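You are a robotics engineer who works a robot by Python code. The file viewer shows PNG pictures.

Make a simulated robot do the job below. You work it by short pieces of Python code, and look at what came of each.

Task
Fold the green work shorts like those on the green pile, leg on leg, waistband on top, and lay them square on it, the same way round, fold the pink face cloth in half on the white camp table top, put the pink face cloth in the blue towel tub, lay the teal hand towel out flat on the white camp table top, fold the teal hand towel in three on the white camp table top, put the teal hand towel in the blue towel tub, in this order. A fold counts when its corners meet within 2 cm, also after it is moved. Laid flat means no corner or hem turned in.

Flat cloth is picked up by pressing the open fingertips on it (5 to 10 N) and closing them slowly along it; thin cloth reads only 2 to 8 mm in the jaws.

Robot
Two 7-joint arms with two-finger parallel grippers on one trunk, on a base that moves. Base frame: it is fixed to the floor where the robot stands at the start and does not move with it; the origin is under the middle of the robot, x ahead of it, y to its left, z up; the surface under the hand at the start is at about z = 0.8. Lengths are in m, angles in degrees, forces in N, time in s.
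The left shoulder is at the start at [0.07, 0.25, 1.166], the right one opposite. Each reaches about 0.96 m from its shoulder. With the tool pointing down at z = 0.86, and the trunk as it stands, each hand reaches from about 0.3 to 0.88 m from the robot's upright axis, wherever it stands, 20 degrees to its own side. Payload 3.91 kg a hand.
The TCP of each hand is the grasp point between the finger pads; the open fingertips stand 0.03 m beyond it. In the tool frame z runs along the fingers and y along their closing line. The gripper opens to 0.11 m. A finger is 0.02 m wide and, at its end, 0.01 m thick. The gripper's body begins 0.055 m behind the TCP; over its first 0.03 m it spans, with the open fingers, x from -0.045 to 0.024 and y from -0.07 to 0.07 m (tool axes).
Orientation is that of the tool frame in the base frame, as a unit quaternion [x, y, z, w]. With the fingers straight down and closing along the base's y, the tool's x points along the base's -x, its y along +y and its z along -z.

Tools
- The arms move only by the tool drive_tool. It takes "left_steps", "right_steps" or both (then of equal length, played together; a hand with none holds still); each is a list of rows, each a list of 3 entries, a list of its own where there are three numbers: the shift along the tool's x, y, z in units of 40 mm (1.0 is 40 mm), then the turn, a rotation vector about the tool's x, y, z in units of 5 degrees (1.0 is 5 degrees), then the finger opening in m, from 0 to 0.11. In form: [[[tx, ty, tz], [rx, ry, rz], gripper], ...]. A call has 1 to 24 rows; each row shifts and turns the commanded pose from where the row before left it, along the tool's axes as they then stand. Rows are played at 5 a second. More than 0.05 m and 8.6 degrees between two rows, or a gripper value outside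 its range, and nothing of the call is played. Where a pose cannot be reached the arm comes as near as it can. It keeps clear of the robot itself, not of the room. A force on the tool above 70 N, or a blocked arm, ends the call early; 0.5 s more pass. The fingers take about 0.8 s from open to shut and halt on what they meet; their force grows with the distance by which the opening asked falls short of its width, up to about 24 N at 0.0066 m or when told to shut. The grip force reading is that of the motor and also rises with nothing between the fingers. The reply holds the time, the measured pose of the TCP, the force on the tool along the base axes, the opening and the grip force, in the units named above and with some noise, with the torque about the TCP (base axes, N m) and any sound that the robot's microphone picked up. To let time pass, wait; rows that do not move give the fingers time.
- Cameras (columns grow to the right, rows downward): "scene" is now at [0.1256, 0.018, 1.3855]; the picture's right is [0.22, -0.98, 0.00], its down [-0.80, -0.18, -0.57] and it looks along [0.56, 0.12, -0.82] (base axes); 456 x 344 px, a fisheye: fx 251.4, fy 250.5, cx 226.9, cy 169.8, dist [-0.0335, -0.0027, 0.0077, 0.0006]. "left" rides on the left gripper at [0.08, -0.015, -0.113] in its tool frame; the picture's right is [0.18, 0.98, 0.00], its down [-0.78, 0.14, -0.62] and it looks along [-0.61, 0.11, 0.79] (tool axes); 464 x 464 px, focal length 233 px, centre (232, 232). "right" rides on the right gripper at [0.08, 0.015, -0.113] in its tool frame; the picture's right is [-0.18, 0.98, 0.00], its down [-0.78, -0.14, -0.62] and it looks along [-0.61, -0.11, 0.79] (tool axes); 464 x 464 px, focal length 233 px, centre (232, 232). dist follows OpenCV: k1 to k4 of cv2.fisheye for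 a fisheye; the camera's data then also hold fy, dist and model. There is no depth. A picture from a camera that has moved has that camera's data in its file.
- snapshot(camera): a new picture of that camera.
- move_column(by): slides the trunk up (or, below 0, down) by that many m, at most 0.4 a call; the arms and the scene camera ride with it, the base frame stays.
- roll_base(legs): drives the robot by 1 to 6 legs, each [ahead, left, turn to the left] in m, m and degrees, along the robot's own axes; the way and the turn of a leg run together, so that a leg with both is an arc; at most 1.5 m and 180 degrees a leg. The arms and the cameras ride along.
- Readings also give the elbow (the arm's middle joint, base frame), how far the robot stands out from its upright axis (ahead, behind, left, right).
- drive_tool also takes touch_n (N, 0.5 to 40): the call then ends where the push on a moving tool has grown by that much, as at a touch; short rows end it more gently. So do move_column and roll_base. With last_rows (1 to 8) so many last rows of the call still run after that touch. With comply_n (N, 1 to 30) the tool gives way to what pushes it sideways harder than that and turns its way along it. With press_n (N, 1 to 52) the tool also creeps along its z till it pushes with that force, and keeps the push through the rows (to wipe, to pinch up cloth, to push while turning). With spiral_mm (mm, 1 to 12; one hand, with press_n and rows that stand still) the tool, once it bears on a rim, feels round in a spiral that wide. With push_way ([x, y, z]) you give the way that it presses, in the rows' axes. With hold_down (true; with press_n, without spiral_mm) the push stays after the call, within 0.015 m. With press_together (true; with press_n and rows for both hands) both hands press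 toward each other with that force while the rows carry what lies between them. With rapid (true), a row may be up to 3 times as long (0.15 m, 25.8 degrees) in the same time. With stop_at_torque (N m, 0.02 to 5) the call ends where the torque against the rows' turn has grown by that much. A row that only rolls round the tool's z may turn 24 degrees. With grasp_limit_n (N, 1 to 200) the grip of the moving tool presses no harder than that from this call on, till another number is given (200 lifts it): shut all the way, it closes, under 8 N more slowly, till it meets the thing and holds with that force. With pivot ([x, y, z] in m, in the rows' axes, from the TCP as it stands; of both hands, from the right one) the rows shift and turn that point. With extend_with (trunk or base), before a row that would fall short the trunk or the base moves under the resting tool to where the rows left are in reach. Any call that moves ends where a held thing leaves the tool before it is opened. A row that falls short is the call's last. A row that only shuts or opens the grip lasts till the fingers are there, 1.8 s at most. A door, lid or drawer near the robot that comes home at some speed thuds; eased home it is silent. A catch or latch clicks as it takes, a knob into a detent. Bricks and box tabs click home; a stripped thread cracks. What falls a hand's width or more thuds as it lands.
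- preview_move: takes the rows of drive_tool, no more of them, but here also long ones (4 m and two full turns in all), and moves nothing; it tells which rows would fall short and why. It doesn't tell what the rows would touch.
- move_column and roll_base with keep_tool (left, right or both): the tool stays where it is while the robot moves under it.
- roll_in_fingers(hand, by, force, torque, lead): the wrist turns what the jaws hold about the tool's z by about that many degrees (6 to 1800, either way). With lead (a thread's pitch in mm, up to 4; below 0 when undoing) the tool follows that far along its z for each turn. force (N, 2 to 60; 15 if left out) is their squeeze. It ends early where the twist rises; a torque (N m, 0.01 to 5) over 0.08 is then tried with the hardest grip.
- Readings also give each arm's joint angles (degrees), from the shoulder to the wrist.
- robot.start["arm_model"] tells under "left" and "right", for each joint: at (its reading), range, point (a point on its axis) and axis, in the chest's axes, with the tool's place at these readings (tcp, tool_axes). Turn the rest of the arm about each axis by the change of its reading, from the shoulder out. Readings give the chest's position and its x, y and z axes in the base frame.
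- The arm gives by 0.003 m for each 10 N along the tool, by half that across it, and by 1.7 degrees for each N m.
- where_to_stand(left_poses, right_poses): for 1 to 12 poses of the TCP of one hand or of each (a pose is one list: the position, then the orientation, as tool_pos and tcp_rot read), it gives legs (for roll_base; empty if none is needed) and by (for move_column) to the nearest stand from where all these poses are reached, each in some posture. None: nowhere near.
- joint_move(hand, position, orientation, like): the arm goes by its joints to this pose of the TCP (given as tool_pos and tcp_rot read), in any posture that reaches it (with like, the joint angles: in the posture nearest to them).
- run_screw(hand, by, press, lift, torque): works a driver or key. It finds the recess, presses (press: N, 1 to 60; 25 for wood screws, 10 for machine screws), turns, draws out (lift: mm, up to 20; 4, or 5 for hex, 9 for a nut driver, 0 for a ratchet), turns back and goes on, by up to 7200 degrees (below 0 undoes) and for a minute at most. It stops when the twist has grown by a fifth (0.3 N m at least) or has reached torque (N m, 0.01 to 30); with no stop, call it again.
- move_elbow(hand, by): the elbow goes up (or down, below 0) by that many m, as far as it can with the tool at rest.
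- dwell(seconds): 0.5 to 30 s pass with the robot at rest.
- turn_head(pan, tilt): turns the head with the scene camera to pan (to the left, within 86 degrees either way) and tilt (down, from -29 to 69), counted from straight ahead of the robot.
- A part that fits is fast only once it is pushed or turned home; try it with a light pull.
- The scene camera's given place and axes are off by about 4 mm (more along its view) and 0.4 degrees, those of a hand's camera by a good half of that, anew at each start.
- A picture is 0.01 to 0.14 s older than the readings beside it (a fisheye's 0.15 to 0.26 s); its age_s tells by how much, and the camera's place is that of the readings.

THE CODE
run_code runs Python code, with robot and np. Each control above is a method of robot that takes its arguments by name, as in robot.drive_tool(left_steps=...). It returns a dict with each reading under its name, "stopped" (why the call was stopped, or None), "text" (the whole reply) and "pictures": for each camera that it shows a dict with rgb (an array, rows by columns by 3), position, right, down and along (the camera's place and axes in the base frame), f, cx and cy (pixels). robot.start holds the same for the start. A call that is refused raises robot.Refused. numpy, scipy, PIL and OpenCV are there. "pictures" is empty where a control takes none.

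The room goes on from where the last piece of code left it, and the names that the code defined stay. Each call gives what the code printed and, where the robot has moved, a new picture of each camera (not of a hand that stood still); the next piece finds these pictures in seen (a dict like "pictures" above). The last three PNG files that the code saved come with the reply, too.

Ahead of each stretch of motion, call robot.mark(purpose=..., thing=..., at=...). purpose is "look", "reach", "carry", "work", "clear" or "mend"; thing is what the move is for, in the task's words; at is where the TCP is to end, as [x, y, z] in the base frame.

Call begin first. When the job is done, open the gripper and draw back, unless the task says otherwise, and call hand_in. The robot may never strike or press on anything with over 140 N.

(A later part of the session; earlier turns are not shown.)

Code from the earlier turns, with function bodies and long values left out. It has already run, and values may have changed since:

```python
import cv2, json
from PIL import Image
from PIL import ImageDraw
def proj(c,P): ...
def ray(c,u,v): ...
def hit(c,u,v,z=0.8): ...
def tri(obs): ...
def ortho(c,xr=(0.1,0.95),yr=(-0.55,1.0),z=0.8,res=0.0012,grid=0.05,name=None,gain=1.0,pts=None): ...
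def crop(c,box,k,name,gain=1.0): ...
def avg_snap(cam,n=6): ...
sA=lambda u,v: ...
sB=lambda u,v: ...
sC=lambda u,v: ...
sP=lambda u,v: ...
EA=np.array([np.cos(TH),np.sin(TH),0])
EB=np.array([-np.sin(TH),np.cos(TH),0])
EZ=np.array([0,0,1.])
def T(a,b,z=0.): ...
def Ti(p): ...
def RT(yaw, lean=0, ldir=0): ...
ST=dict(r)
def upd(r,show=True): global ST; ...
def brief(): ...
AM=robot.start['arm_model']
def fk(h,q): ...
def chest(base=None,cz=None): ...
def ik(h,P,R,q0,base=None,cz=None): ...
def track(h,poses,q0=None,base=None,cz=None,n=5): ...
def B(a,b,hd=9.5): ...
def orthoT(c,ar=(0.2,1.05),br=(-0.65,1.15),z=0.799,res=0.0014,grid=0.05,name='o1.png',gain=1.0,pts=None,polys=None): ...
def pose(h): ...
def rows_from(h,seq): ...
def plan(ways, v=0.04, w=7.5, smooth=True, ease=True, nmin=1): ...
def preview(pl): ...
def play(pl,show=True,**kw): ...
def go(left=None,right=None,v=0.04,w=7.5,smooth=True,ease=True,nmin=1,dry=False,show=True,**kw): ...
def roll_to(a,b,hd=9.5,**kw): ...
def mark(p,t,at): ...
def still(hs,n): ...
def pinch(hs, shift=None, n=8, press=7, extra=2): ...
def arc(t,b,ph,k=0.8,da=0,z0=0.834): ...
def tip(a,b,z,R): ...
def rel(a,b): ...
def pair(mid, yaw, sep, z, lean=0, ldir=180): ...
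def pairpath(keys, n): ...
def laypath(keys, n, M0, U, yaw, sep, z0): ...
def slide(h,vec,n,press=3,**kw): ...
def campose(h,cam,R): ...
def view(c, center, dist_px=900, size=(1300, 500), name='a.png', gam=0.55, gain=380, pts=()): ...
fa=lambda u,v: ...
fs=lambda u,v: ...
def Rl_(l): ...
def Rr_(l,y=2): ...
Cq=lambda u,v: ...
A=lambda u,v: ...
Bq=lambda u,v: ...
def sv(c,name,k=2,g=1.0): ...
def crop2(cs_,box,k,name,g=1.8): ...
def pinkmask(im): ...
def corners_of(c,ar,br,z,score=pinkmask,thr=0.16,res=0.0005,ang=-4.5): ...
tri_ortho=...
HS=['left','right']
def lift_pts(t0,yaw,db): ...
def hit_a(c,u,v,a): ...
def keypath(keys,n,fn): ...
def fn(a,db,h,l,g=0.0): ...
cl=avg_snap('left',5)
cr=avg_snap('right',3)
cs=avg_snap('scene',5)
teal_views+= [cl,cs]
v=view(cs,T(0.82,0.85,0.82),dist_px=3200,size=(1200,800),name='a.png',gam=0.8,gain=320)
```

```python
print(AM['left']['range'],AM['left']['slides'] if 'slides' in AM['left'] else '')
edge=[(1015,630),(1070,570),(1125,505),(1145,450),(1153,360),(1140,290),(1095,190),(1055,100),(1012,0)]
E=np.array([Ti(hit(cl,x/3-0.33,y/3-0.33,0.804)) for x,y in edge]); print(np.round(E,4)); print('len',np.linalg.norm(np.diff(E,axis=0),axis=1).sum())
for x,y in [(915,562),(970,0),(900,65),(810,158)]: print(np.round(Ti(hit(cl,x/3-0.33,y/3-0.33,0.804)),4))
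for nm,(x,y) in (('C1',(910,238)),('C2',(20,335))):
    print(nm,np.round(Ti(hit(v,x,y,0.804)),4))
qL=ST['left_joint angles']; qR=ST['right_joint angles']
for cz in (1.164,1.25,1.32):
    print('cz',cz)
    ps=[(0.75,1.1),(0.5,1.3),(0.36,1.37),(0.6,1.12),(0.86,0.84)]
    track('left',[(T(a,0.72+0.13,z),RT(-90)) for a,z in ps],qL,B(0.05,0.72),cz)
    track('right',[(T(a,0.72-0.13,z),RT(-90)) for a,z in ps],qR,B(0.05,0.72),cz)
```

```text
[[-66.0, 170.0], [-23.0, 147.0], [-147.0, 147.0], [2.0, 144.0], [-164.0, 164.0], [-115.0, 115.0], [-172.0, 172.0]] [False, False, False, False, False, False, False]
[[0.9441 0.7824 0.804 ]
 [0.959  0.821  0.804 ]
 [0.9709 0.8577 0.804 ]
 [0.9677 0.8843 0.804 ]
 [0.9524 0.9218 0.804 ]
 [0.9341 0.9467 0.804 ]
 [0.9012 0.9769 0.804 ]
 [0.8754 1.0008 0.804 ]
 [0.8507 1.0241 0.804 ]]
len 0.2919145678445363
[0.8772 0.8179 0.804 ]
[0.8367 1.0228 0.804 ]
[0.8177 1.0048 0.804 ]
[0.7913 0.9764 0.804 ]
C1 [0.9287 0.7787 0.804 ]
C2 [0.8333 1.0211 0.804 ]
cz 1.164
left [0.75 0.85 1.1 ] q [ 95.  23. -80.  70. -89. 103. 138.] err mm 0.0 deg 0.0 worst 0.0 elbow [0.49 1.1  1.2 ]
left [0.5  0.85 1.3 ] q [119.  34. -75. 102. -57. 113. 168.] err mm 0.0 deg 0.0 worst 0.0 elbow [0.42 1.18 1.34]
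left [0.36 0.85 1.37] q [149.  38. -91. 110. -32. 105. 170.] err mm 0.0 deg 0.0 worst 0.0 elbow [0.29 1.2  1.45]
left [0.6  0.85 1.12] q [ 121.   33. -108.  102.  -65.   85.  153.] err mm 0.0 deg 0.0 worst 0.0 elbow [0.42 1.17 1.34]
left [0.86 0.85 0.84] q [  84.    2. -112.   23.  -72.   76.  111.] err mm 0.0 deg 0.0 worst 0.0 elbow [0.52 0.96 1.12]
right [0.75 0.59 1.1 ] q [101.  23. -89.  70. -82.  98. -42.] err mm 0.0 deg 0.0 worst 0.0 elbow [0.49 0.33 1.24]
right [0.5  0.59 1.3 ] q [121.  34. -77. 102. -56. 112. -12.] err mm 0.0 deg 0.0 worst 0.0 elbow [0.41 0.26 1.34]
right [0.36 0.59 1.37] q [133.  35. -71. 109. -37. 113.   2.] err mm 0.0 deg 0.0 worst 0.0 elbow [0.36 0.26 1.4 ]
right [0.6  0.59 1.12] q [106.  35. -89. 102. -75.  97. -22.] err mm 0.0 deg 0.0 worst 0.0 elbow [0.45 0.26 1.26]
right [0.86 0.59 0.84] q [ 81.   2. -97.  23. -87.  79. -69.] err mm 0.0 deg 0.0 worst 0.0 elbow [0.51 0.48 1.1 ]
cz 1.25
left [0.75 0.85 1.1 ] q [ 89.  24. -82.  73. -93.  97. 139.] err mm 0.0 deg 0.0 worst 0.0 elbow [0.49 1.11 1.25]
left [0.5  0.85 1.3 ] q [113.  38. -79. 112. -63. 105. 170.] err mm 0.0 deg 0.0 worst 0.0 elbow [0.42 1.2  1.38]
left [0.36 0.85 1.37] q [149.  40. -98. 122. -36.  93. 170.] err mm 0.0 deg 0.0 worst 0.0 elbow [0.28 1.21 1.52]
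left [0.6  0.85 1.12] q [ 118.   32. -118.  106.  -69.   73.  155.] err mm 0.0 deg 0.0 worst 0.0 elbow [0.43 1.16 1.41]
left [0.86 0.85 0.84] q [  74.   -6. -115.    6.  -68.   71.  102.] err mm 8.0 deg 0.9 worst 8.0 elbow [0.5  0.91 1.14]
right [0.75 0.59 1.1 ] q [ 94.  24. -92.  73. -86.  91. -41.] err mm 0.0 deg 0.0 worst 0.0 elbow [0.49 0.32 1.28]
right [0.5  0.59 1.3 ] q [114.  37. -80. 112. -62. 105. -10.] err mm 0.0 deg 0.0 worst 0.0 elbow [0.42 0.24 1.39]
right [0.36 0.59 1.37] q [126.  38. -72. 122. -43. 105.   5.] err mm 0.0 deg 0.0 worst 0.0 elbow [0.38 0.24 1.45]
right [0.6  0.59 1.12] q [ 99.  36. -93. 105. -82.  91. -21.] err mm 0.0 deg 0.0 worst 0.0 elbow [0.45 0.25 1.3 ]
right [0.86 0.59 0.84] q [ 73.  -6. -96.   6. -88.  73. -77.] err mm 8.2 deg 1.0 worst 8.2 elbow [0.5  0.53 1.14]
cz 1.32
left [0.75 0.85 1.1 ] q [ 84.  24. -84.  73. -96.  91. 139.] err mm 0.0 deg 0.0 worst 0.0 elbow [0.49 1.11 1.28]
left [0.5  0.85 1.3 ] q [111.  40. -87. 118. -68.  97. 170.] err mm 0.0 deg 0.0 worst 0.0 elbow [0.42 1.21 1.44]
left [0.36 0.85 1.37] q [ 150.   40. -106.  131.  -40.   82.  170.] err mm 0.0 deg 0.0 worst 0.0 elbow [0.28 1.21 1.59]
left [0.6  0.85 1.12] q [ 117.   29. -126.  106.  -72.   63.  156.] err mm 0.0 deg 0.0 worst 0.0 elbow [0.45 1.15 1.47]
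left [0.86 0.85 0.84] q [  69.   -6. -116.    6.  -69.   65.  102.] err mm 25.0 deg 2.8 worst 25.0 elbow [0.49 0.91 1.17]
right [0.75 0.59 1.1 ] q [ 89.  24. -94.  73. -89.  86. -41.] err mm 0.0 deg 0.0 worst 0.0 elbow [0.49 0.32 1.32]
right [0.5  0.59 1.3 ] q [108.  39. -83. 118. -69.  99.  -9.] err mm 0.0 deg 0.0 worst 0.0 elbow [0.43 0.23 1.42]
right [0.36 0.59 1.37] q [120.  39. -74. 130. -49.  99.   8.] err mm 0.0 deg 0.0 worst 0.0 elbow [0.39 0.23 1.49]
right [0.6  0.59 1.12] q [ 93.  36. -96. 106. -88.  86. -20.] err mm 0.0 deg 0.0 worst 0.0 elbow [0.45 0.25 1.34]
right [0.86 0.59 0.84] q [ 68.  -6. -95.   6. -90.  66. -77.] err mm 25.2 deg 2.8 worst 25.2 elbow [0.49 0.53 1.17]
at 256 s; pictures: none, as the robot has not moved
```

```python
def dirv(d): return np.array([np.cos(np.radians(d)),np.sin(np.radians(d))])
C1=np.array([0.941,0.783]); C2=np.array([0.843,1.029])
G1=C1+dirv(155)*0.026+dirv(67)*0.015; G2=C2+dirv(226)*0.024+dirv(-44)*0.015
R1=RT(-115); R2=RT(-46); print(G1,G2)
bs=B(0.14,0.68,27.5)
track('left',[(T(*G2,0.9),R2),(T(*G2,0.835),R2)],qL,bs); track('right',[(T(*G1,0.9),R1),(T(*G1,0.835),R1)],qR,bs)
mark('reach','teal hand towel',T(*((G1+G2)/2),0.836))
r=roll_to(0.14,0.68,hd=27.5)
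wl=[(T(*G2,0.895),R2,0.042)]; wr=[(T(*G1,0.895),R1,0.044)]
pv=go(left=wl,right=wr,dry=True); print(pv['text'][:400])
if 'every row' in pv['text']:
    go(left=wl,right=wr)
    cl=avg_snap('left',4); cr=avg_snap('right',4); cs=avg_snap('scene',3)
    tri_ortho((cl,cr),(0.76,1.0),(0.74,1.07),0.804,0.0005,pts=[G1,G2],gain=1.2)
    sv(cl,'l.png',2,1.2); sv(cr,'r.png',2,1.2)
```

```text
[0.9233 0.8078] [0.8371 1.0013]
left [0.8371 1.0013 0.9   ] q [ 82.  11. -85.  50. -98.  88. 155.] err mm 0.0 deg 0.0 worst 0.0 elbow [0.48 1.11 1.11]
left [0.8371 1.0013 0.835 ] q [  77.    9.  -86.   46. -100.   82.  153.] err mm 0.0 deg 0.0 worst 0.0 elbow [0.48 1.1  1.08]
right [0.9233 0.8078 0.9   ] q [ 86.  10. -95.  43. -89.  83. -14.] err mm 0.0 deg 0.0 worst 0.0 elbow [0.68 0.53 1.13]
right [0.9233 0.8078 0.835 ] q [ 81.   8. -96.  39. -90.  79. -16.] err mm 0.0 deg 0.0 worst 0.0 elbow [0.67 0.55 1.1 ]
t 258.1 stopped None base [0.025, 0.6923, 28.0] T [0.1389 0.6787] chest z 1.1629
  left T [0.7512 1.0747 1.0204] z-ax [-0. -0. -1.] x-ax [-0.25  0.97 -0.  ] F [0.7, 0.1, -0.2] w 0.0488 gf 0.1 q [ 90.  29. -82.  74. -93.  98. 131.]
  right T [0.7807 0.7311 1.0207] z-ax [-0. -0. -1.] x-ax [-0.33  0.95 -0.  ] F [-0.1, 0.0, 0.3] w 0.0491 gf 0.1 q [ 96.  34. -91.  92. -85.  92. -32.]
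rows 7 every row is in reach
every row is in reach
t 259.9 stopped None base [0.025, 0.6922, 28.0] T [0.1389 0.6786] chest z 1.163
  left T [0.8378 1.002  0.8942] z-ax [ 0.  0. -1.] x-ax [-0.7   0.72  0.  ] F [0.5, 0.0, 0.0] w 0.0417 gf 0.1 q [ 82.  11. -85.  51. -99.  87. 155.]
  right T [0.9238 0.8083 0.8946] z-ax [-0. -0. -1.] x-ax [ 0.42  0.91 -0.  ] F [0.0, 0.7, 0.5] w 0.0433 gf 0.1 q [ 86.  12. -94.  45. -90.  83. -13.]
  >> left joints allow a turn about the tool's z of: [320.0, -20.0] | right joints allow a turn about the tool's z of: [180.0, -150.0]
at 260 s; pictures: scene, right, left, o1.png, l.png, r.png
```

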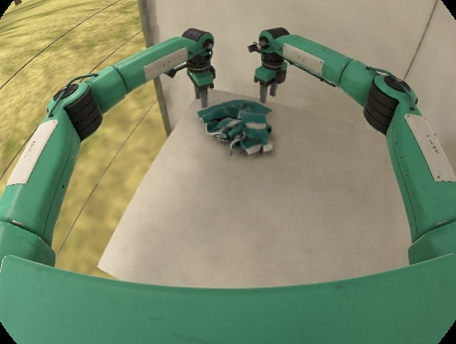

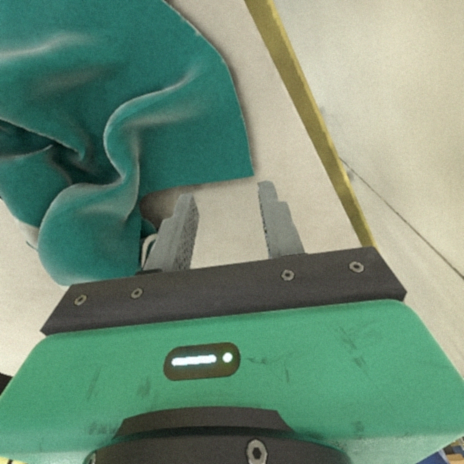

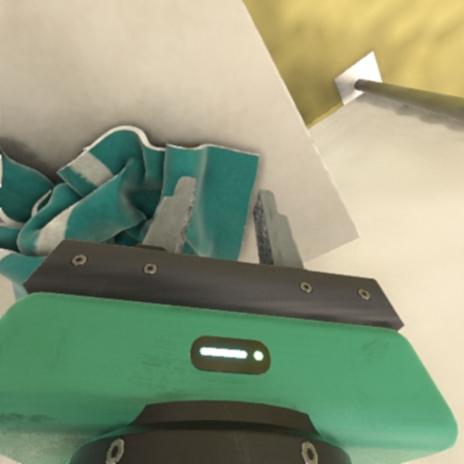

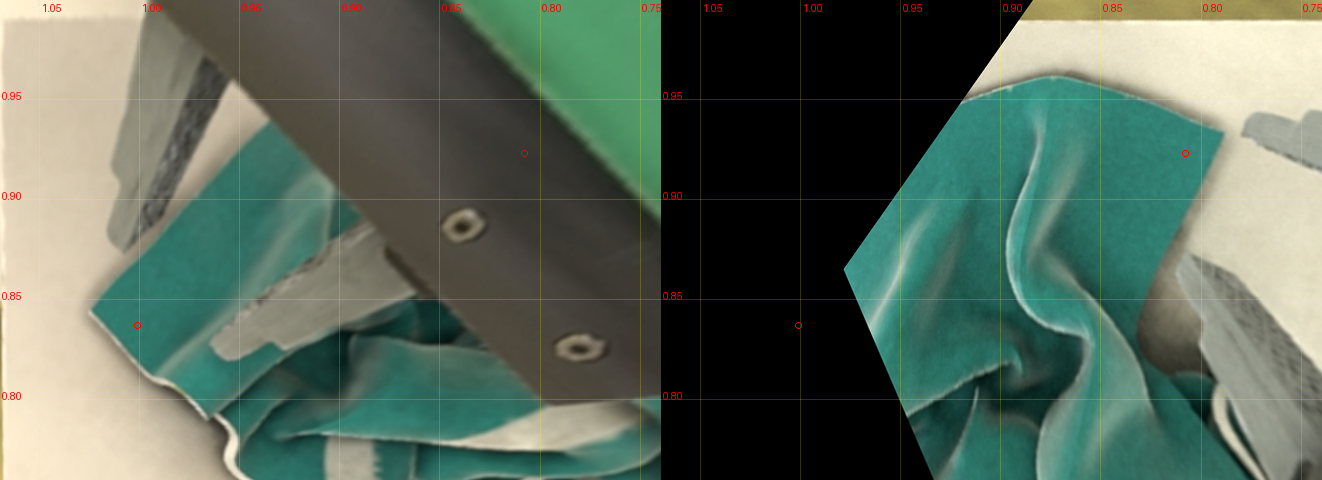

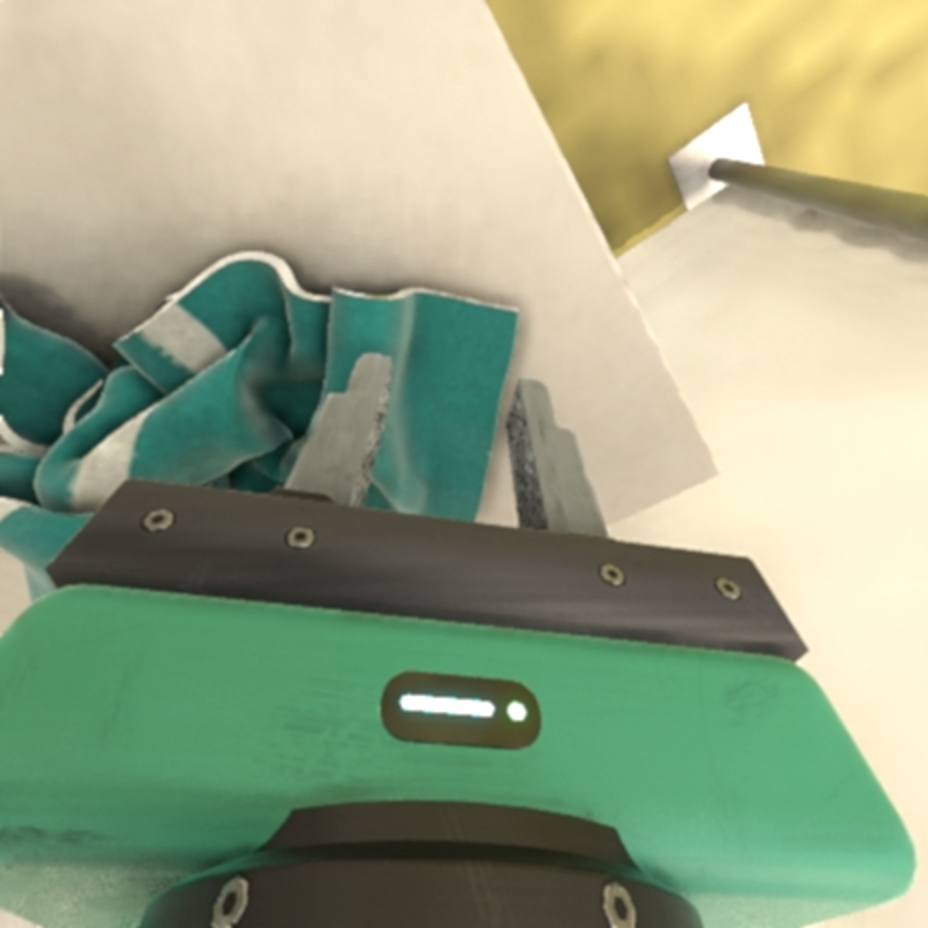

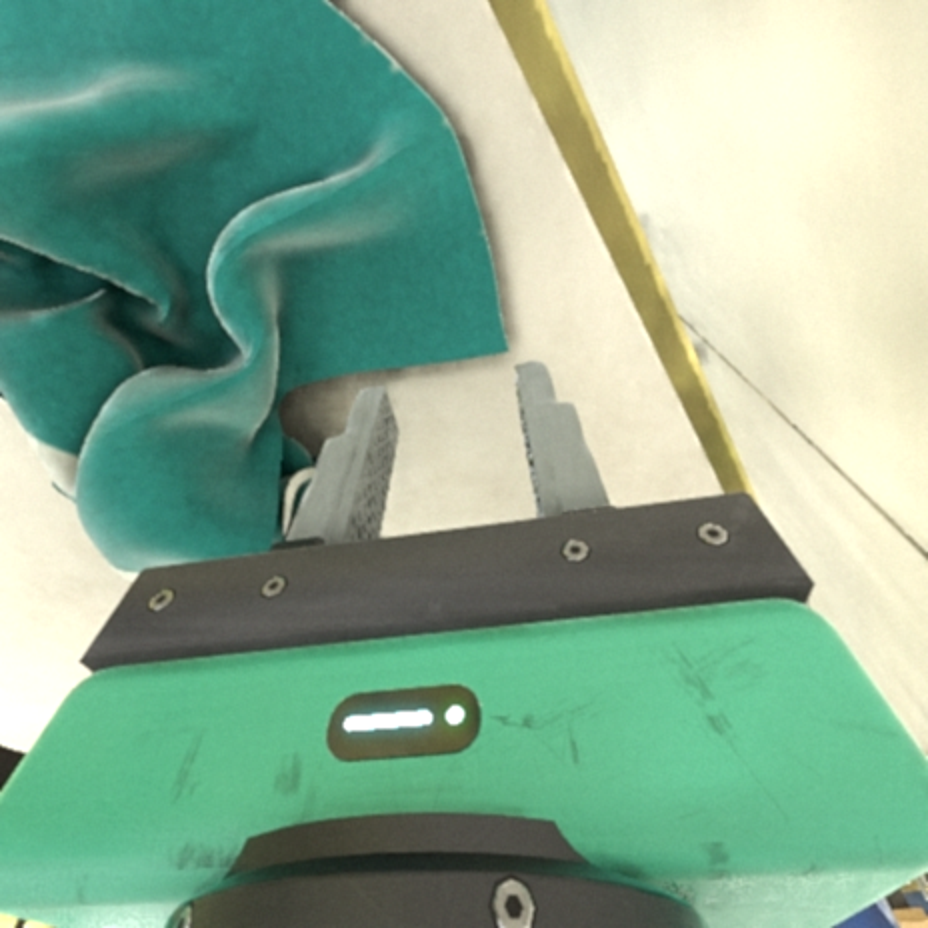

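```python
C1=np.array([0.9335,0.7885]); C2=np.array([0.8435,1.025])
G1=C1+dirv(153)*0.028+dirv(70)*0.016; G2=C2+dirv(226)*0.027+dirv(-44)*0.016
R1=RT(-113)
go(left=[(T(*G2,0.838),R2,0.042)],right=[(T(*G1,0.838),R1,0.044)],v=0.025,show=False)
r=upd(robot.drive_tool(**still(HS,5),press_n=7))
r=pinch(HS,n=8,press=7)
cl=avg_snap('left',3); cr=avg_snap('right',3)
crop2([cl,cr],(150,110,310,260),4,'a.png',1.3)
```

```text
t 262.4 stopped None base [0.025, 0.6922, 28.0] T [0.1389 0.6786] chest z 1.1629
  left T [0.8356 0.9945 0.8383] z-ax [-0. -0. -1.] x-ax [-0.7   0.72 -0.  ] F [0.9, 1.0, 6.2] w 0.0417 gf 0.1 q [  78.    9.  -86.   47. -100.   83.  154.]
  right T [0.9147 0.8161 0.8346] z-ax [ 0.  0. -1.] x-ax [0.4  0.92 0.  ] F [-0.6, -1.1, 8.3] w 0.0433 gf 0.1 q [ 81.  10. -95.  43. -91.  78. -15.]
  >> left joints allow a turn about the tool's z of: [320.0, -20.0] | right joints allow a turn about the tool's z of: [180.0, -150.0]
t 265.4 stopped None base [0.025, 0.6922, 28.0] T [0.1389 0.6786] chest z 1.1628
  left T [0.8357 0.9938 0.8379] z-ax [-0. -0. -1.] x-ax [-0.69  0.72 -0.  ] F [-0.6, 0.8, 7.4] w 0.0043 gf 23.8 q [  78.    9.  -86.   47. -100.   83.  154.]
  right T [0.9144 0.8169 0.8348] z-ax [ 0.  0. -1.] x-ax [0.39 0.92 0.  ] F [1.1, 0.1, 6.4] w 0.0047 gf 24.0 q [ 81.  10. -95.  43. -92.  79. -15.]
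  >> left joints allow a turn about the tool's z of: [320.0, -20.0] | right joints allow a turn about the tool's z of: [180.0, -150.0]
at 265 s; pictures: scene, right, left, a.png
```

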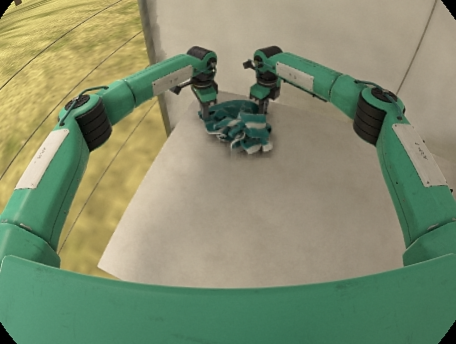

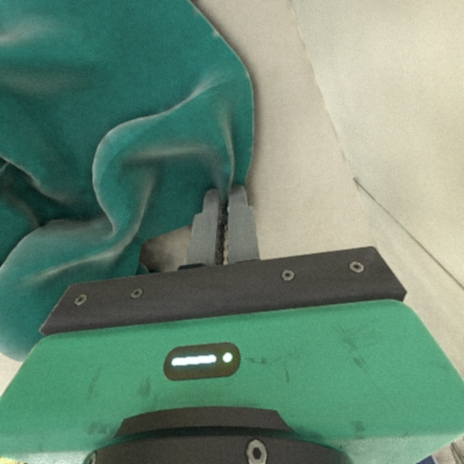

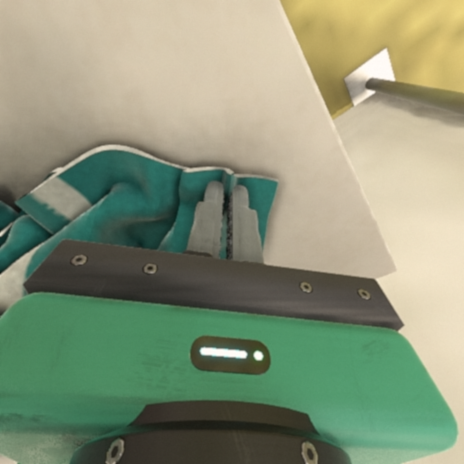

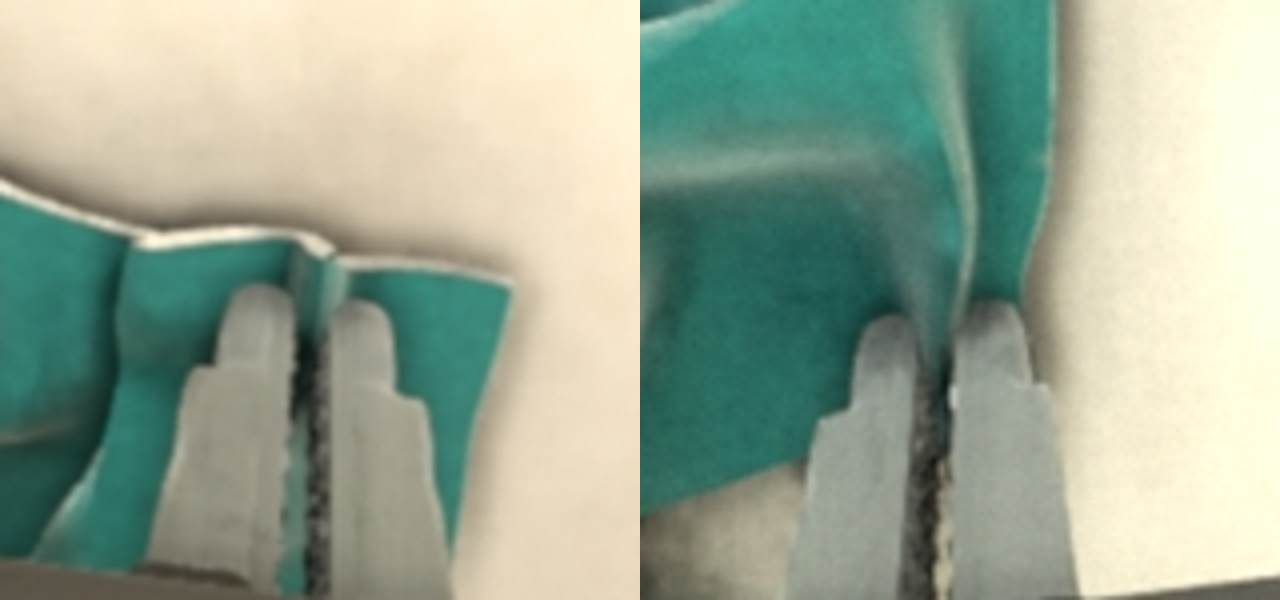

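```python
def rob():
    x,y,h=ST['robot x, y, heading']; p=Ti(np.array([x,y,0.]))[:2]; return p,h-9.5
def tips(h): P,R=pose(h); return Ti(P+R.apply([0,0,0.03]))
p0,hd=rob(); fa=dirv(hd); fb=dirv(hd+90)
tl,tr=tips('left'),tips('right'); mid=(tl+tr)[:2]/2; dv=(tl-tr)[:2]; ang0=np.degrees(np.arctan2(dv[1],dv[0]))
print((mid-p0)@fa,(mid-p0)@fb,np.linalg.norm(dv),ang0,hd)
def fn(ah,lf,z,sep,k,l):
    m=p0+fa*ah+fb*lf; e=dirv(hd+90+(ang0-hd-90)*k); y0=hd-90
    Rl=RT(y0+(-46-y0)*k-4*(1-k),l,hd); Rr=RT(y0+(-113-y0)*k,l,hd); dz=(tl[2]-tr[2])/2*k
    return {'left':(tip(*(m+e*sep/2),z+dz,Rl),Rl,0.0),'right':(tip(*(m-e*sep/2),z-dz,Rr),Rr,0.0)}
kA=[[0,(mid-p0)@fa,(mid-p0)@fb,(tl[2]+tr[2])/2,np.linalg.norm(dv),1,0],[1,0.757,-0.018,0.87,0.205,0.8,0],[2.6,0.70,-0.012,1.02,0.232,0.3,3],[4.6,0.61,-0.005,1.20,0.246,0,10],[6.3,0.52,0,1.335,0.248,0,15]]
pA=keypath(kA,22,fn); pv=preview(pA); print(pv['text'][:400])
if 'every row' in pv['text']:
    mark('work','teal hand towel',(pA['left'][-1][0]+pA['right'][-1][0])/2)
    r=play(pA)
    cl=avg_snap('left',2); cr=avg_snap('right',2); cs=avg_snap('scene',2)
    sv(cs,'s.png',3,1.3); sv(cl,'l.png',2,1.2); sv(cr,'r.png',2,1.2)
```

```text
0.7700567729212905 -0.018588945737544015 0.1935950968245874 114.04147425658358 18.5
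rows 22 every row is in reach
every row is in reach
t 270.3 stopped None base [0.025, 0.6922, 28.0] T [0.1389 0.6786] chest z 1.1635
  left T [0.5845 0.9575 1.3603] z-ax [ 0.24  0.08 -0.97] x-ax [-0.26  0.97  0.02] F [1.3, -0.1, -0.8] w 0.0043 gf 23.7 q [140.  31. -97.  93. -60.  99. 149.]
  right T [0.6628 0.7242 1.3602] z-ax [ 0.25  0.08 -0.97] x-ax [-0.31  0.95  0.  ] F [-0.1, 0.5, -0.2] w 0.0043 gf 24.2 q [136.  31. -92.  93. -63. 102. -25.]
  >> left joints allow a turn about the tool's z of: [320.0, -50.0] | right joints allow a turn about the tool's z of: [220.0, -150.0]
at 271 s; pictures: scene, right, left, s.png, l.png, r.png
```

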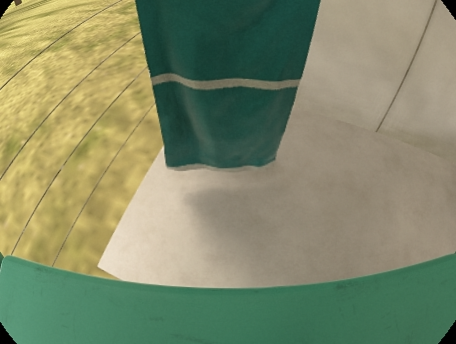

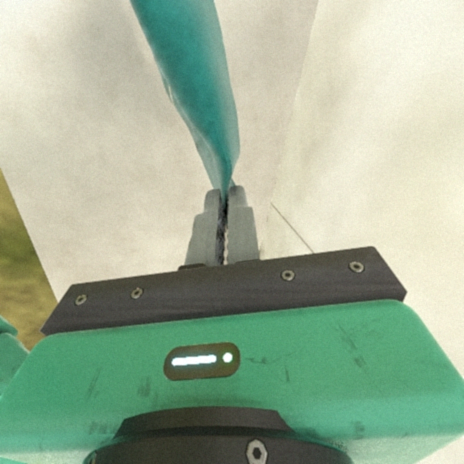

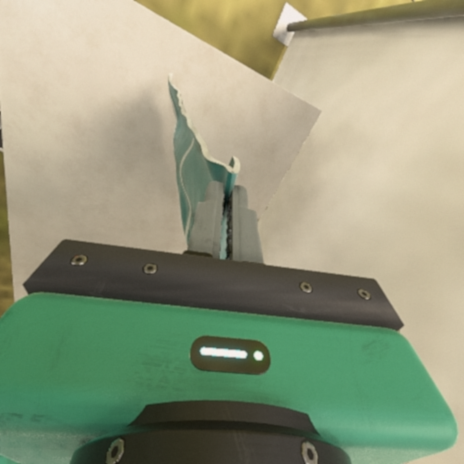

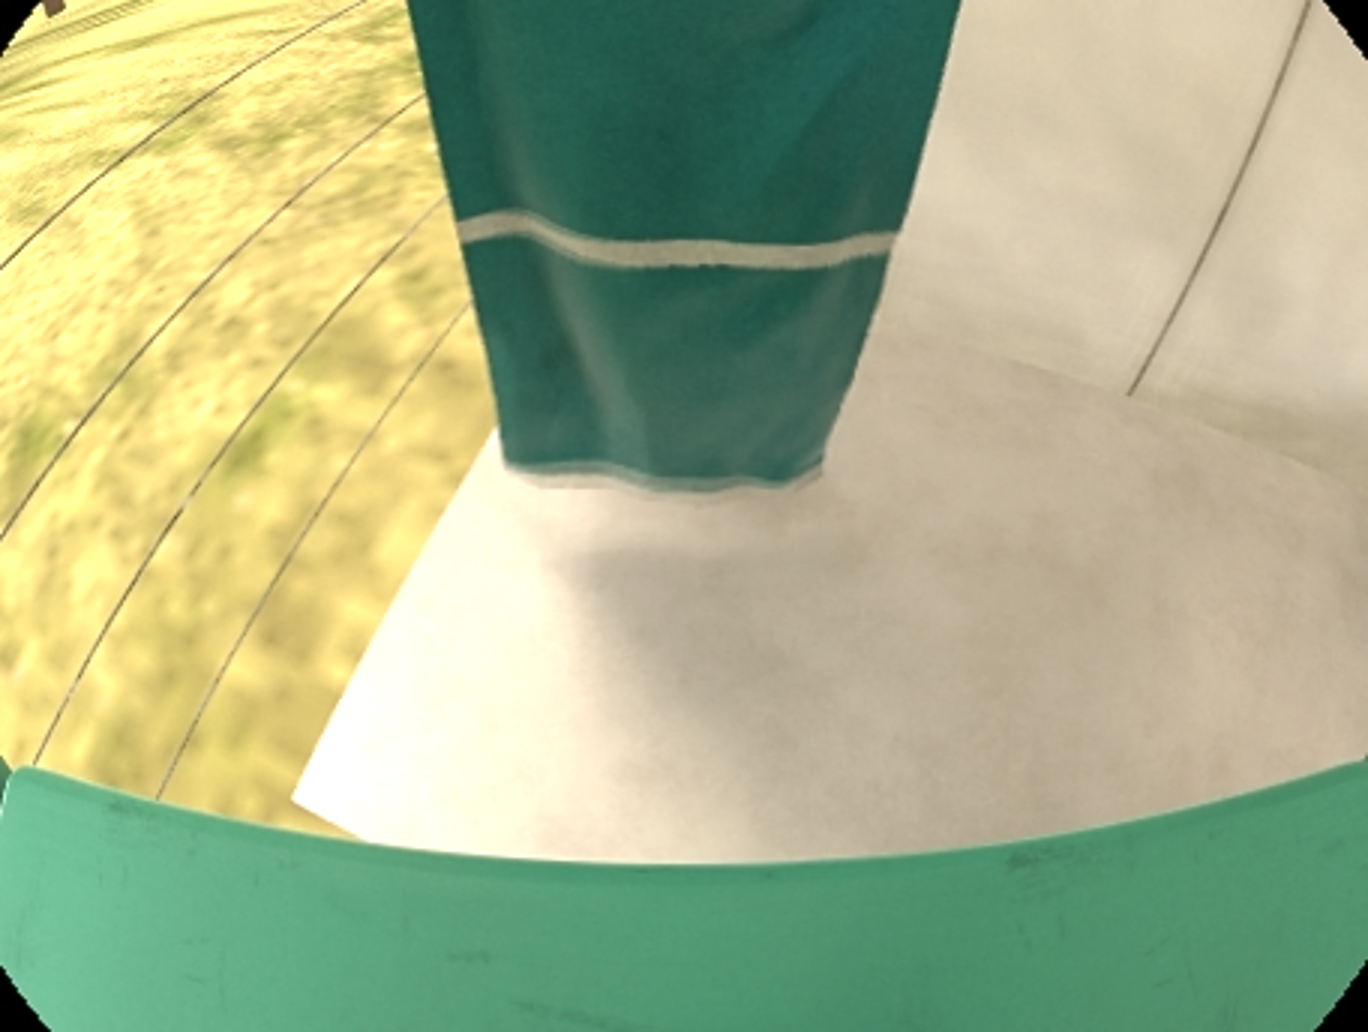

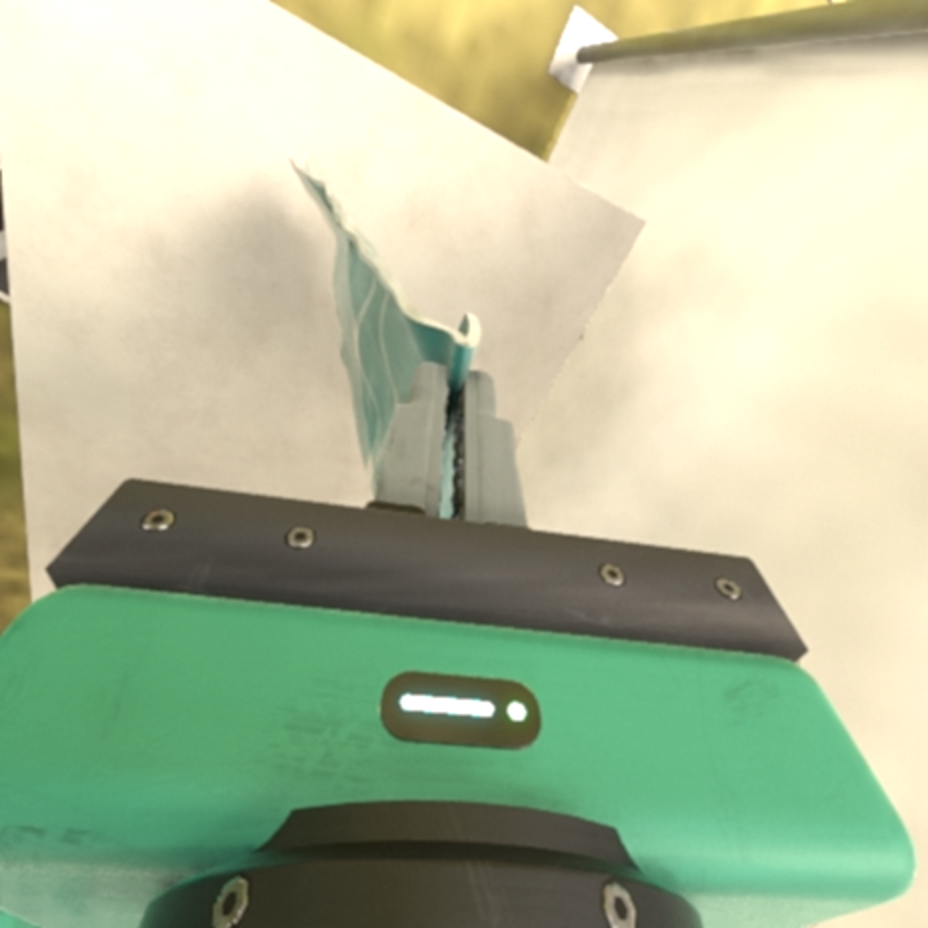

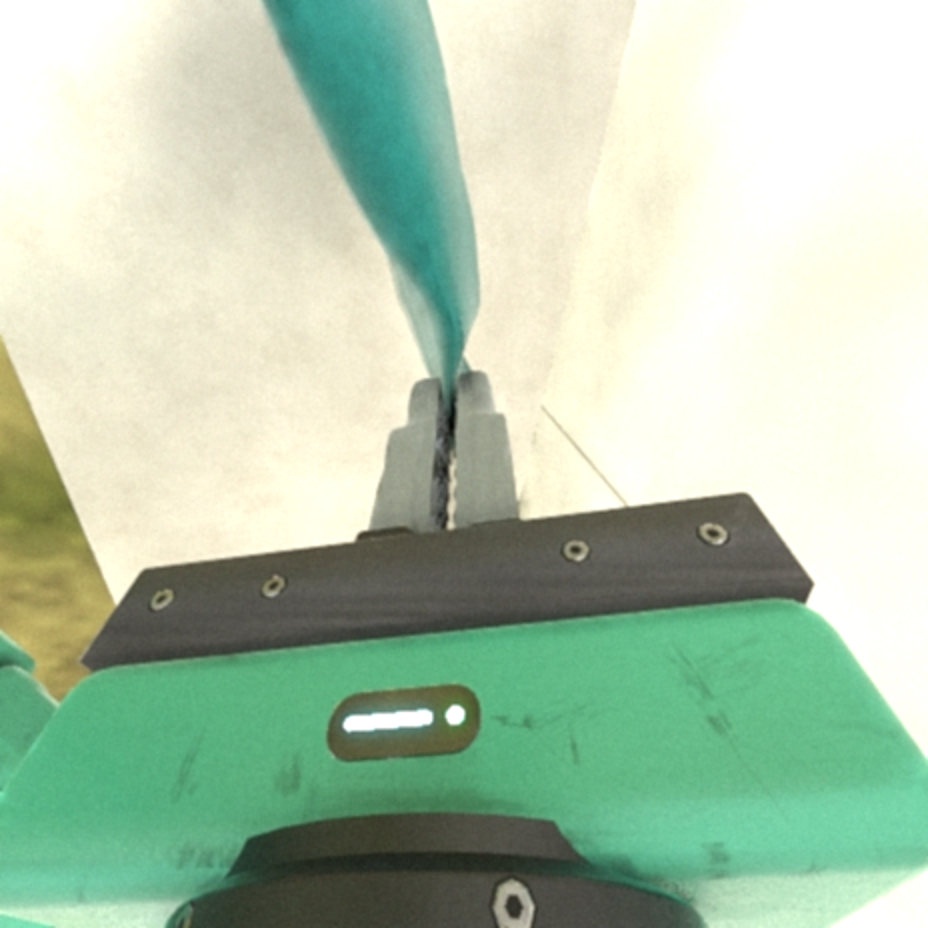

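```python
mark('work','teal hand towel',T(0.86,0.48,0.84))
r=roll_to(0.06,0.48,hd=9.5)
cl=avg_snap('left',2); cs=avg_snap('scene',3)
p0,hd=rob(); fa=dirv(hd); fb=dirv(hd+90); tl,tr=tips('left'),tips('right'); print(tl,tr)
def vplane(c,ah,lr=(-0.25,0.25),zr=(0.78,1.35),res=0.0007,name='a.png',gain=1.4):
    Z=np.arange(zr[1],zr[0],-res); Y=np.arange(lr[1],lr[0],-res); ZZ,YY=np.meshgrid(Z,Y,indexing='ij')
    ab=p0+fa*ah+YY[...,None]*fb; P=ab[...,:1]*EA+ab[...,1:]*EB+ZZ[...,None]*EZ; uv=proj(c,P).astype(np.float32)
    im=np.clip(cv2.remap(np.asarray(c['rgb'],np.float32),uv[...,0],uv[...,1],cv2.INTER_CUBIC)*gain,0,255).astype(np.uint8); I=Image.fromarray(im); D=ImageDraw.Draw(I,'RGBA')
    for z in np.arange(0.8,zr[1],0.05): q=(zr[1]-z)/res; D.line([(0,q),(I.width,q)],fill=(255,255,0,70)); D.text((2,q-10),'%.2f'%z,fill='red')
    for y in np.arange(lr[0],lr[1],0.05): q=(lr[1]-y)/res; D.line([(q,0),(q,I.height)],fill=(255,255,0,70)); D.text((q+2,2),'%.2f'%y,fill='red')
    I.save(name)
vplane(cs,((tl+tr)[:2]/2-p0)@fa)
```

```text
t 273.8 stopped None base [-0.0205, 0.4833, 9.5] T [0.0595 0.4801] chest z 1.1634
  left T [0.5687 0.6007 1.3609] z-ax [ 0.26  0.   -0.96] x-ax [0.06 1.   0.02] F [0.5, -0.1, -0.7] w 0.0043 gf 24.0 q [140.  31. -97.  93. -60.  99. 149.]
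  right T [0.5693 0.3543 1.3605] z-ax [ 0.26  0.   -0.97] x-ax [0. 1. 0.] F [-0.3, 0.1, 0.3] w 0.0043 gf 24.5 q [136.  31. -91.  93. -63. 102. -25.]
[0.5766 0.6008 1.332 ] [0.5771 0.3543 1.3315]
at 275 s; pictures: scene, right, left, a.png
```

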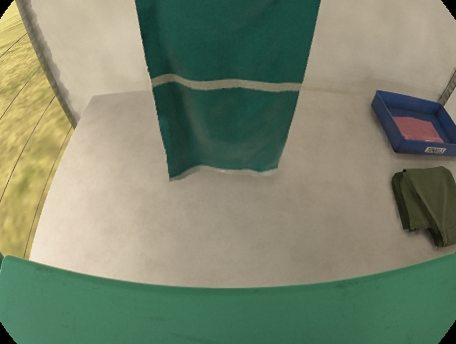

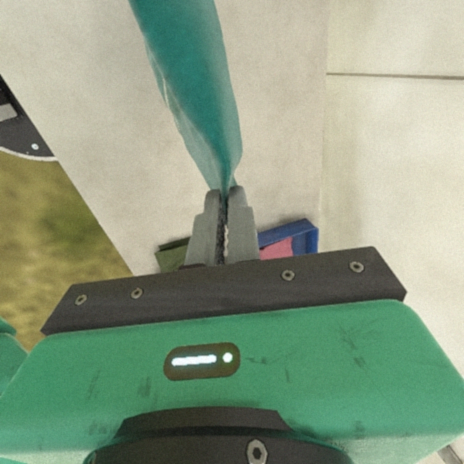

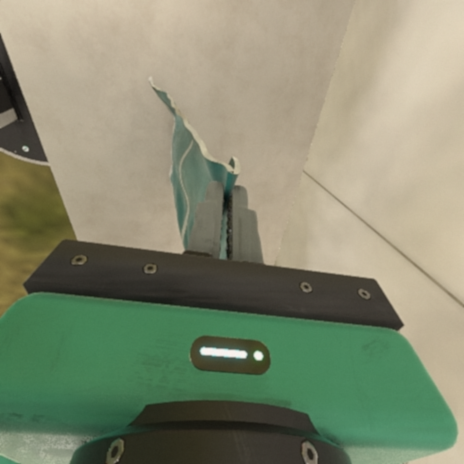

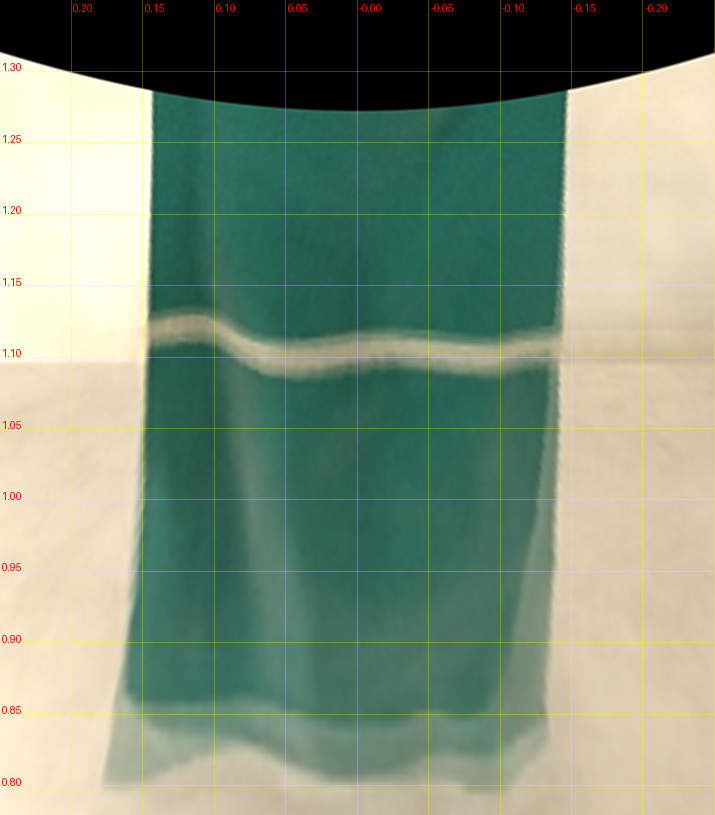

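```python
lf0=((tl+tr)[:2]/2-p0)@fb
def fn(ah,z,sep,l,yl,g=0.0):
    m=p0+fa*ah+fb*lf0; Rl=RT(hd-90+yl,l,hd); Rr=RT(hd-90,l,hd)
    return {'left':(tip(*(m+fb*sep/2),z,Rl),Rl,g),'right':(tip(*(m-fb*sep/2),z,Rr),Rr,g)}
for an,ln in ((0.25,10),(0.28,10),(0.30,10)):
    kA=[[0,0.517,1.332,0.2465,15,-4],[1,an,1.337,0.256,ln,-8]]
    kB=[[0,an,1.337,0.256,ln,-8],[1,an+0.04,1.297,0.257,ln,-7],[2.2,an+0.115,1.242,0.258,ln,-5],[4.6,an+0.26,1.10,0.258,8,-2],[7,an+0.41,0.955,0.258,8,0],[8.6,an+0.52,0.862,0.258,8,0],[9.4,an+0.533,0.83,0.258,8,0],[9.9,an+0.535,0.812,0.258,8,0],[10.3,an+0.55,0.811,0.258,8,0]]
    pA=keypath(kA,4,fn); pB=keypath(kB,20,fn); print(an); pv=preview({h:pA[h]+pB[h] for h in HS})
```

```text
0.25
rows 24 every row is in reach
0.28
rows 24 every row is in reach
0.3
rows 24 every row is in reach
at 278 s; pictures: scene
```

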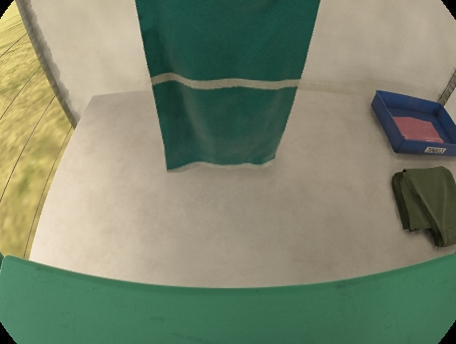

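```python
an,ln=0.25,10
kA=[[0,0.517,1.332,0.2465,15,-4],[1,an,1.337,0.256,ln,-8]]
kB=[[0,an,1.337,0.256,ln,-8],[1,an+0.04,1.297,0.257,ln,-7],[2.2,an+0.115,1.242,0.258,ln,-5],[4.6,an+0.26,1.10,0.258,8,-2],[7,an+0.41,0.955,0.258,7,0],[8.6,an+0.52,0.862,0.258,6,0]]
pA=keypath(kA,12,fn); pB=keypath(kB,22,fn)
mark('work','teal hand towel',(pB['left'][-1][0]+pB['right'][-1][0])/2)
r=play(pA,show=False)
if not r['stopped']: r=play(pB)
cl=avg_snap('left',3); cr=avg_snap('right',3); cs=avg_snap('scene',3)
_=orthoT(cs,(0.25,1.0),(0.2,0.75),0.802,0.0008,name='o1.png',gain=1.3); sv(cl,'l.png',2,1.2); sv(cr,'r.png',2,1.2)
```

```text
t 287.0 stopped None base [-0.0204, 0.4835, 9.5] T [0.0597 0.4802] chest z 1.1631
  left T [0.8279 0.6089 0.8918] z-ax [ 0.11  0.   -0.99] x-ax [0. 1. 0.] F [0.8, -0.4, -0.7] w 0.0043 gf 24.1 q [  96.   15. -117.   60.  -76.   67.  131.]
  right T [0.8262 0.3515 0.8905] z-ax [ 0.1   0.01 -0.99] x-ax [-0.    1.    0.01] F [-0.2, 0.5, 0.3] w 0.0043 gf 24.0 q [  92.   17. -108.   60.  -83.   71.  -48.]
  >> left joints allow a turn about the tool's z of: [300.0, -40.0] | right joints allow a turn about the tool's z of: [220.0, -120.0]
at 287 s; pictures: scene, right, left, o1.png, l.png, r.png
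```

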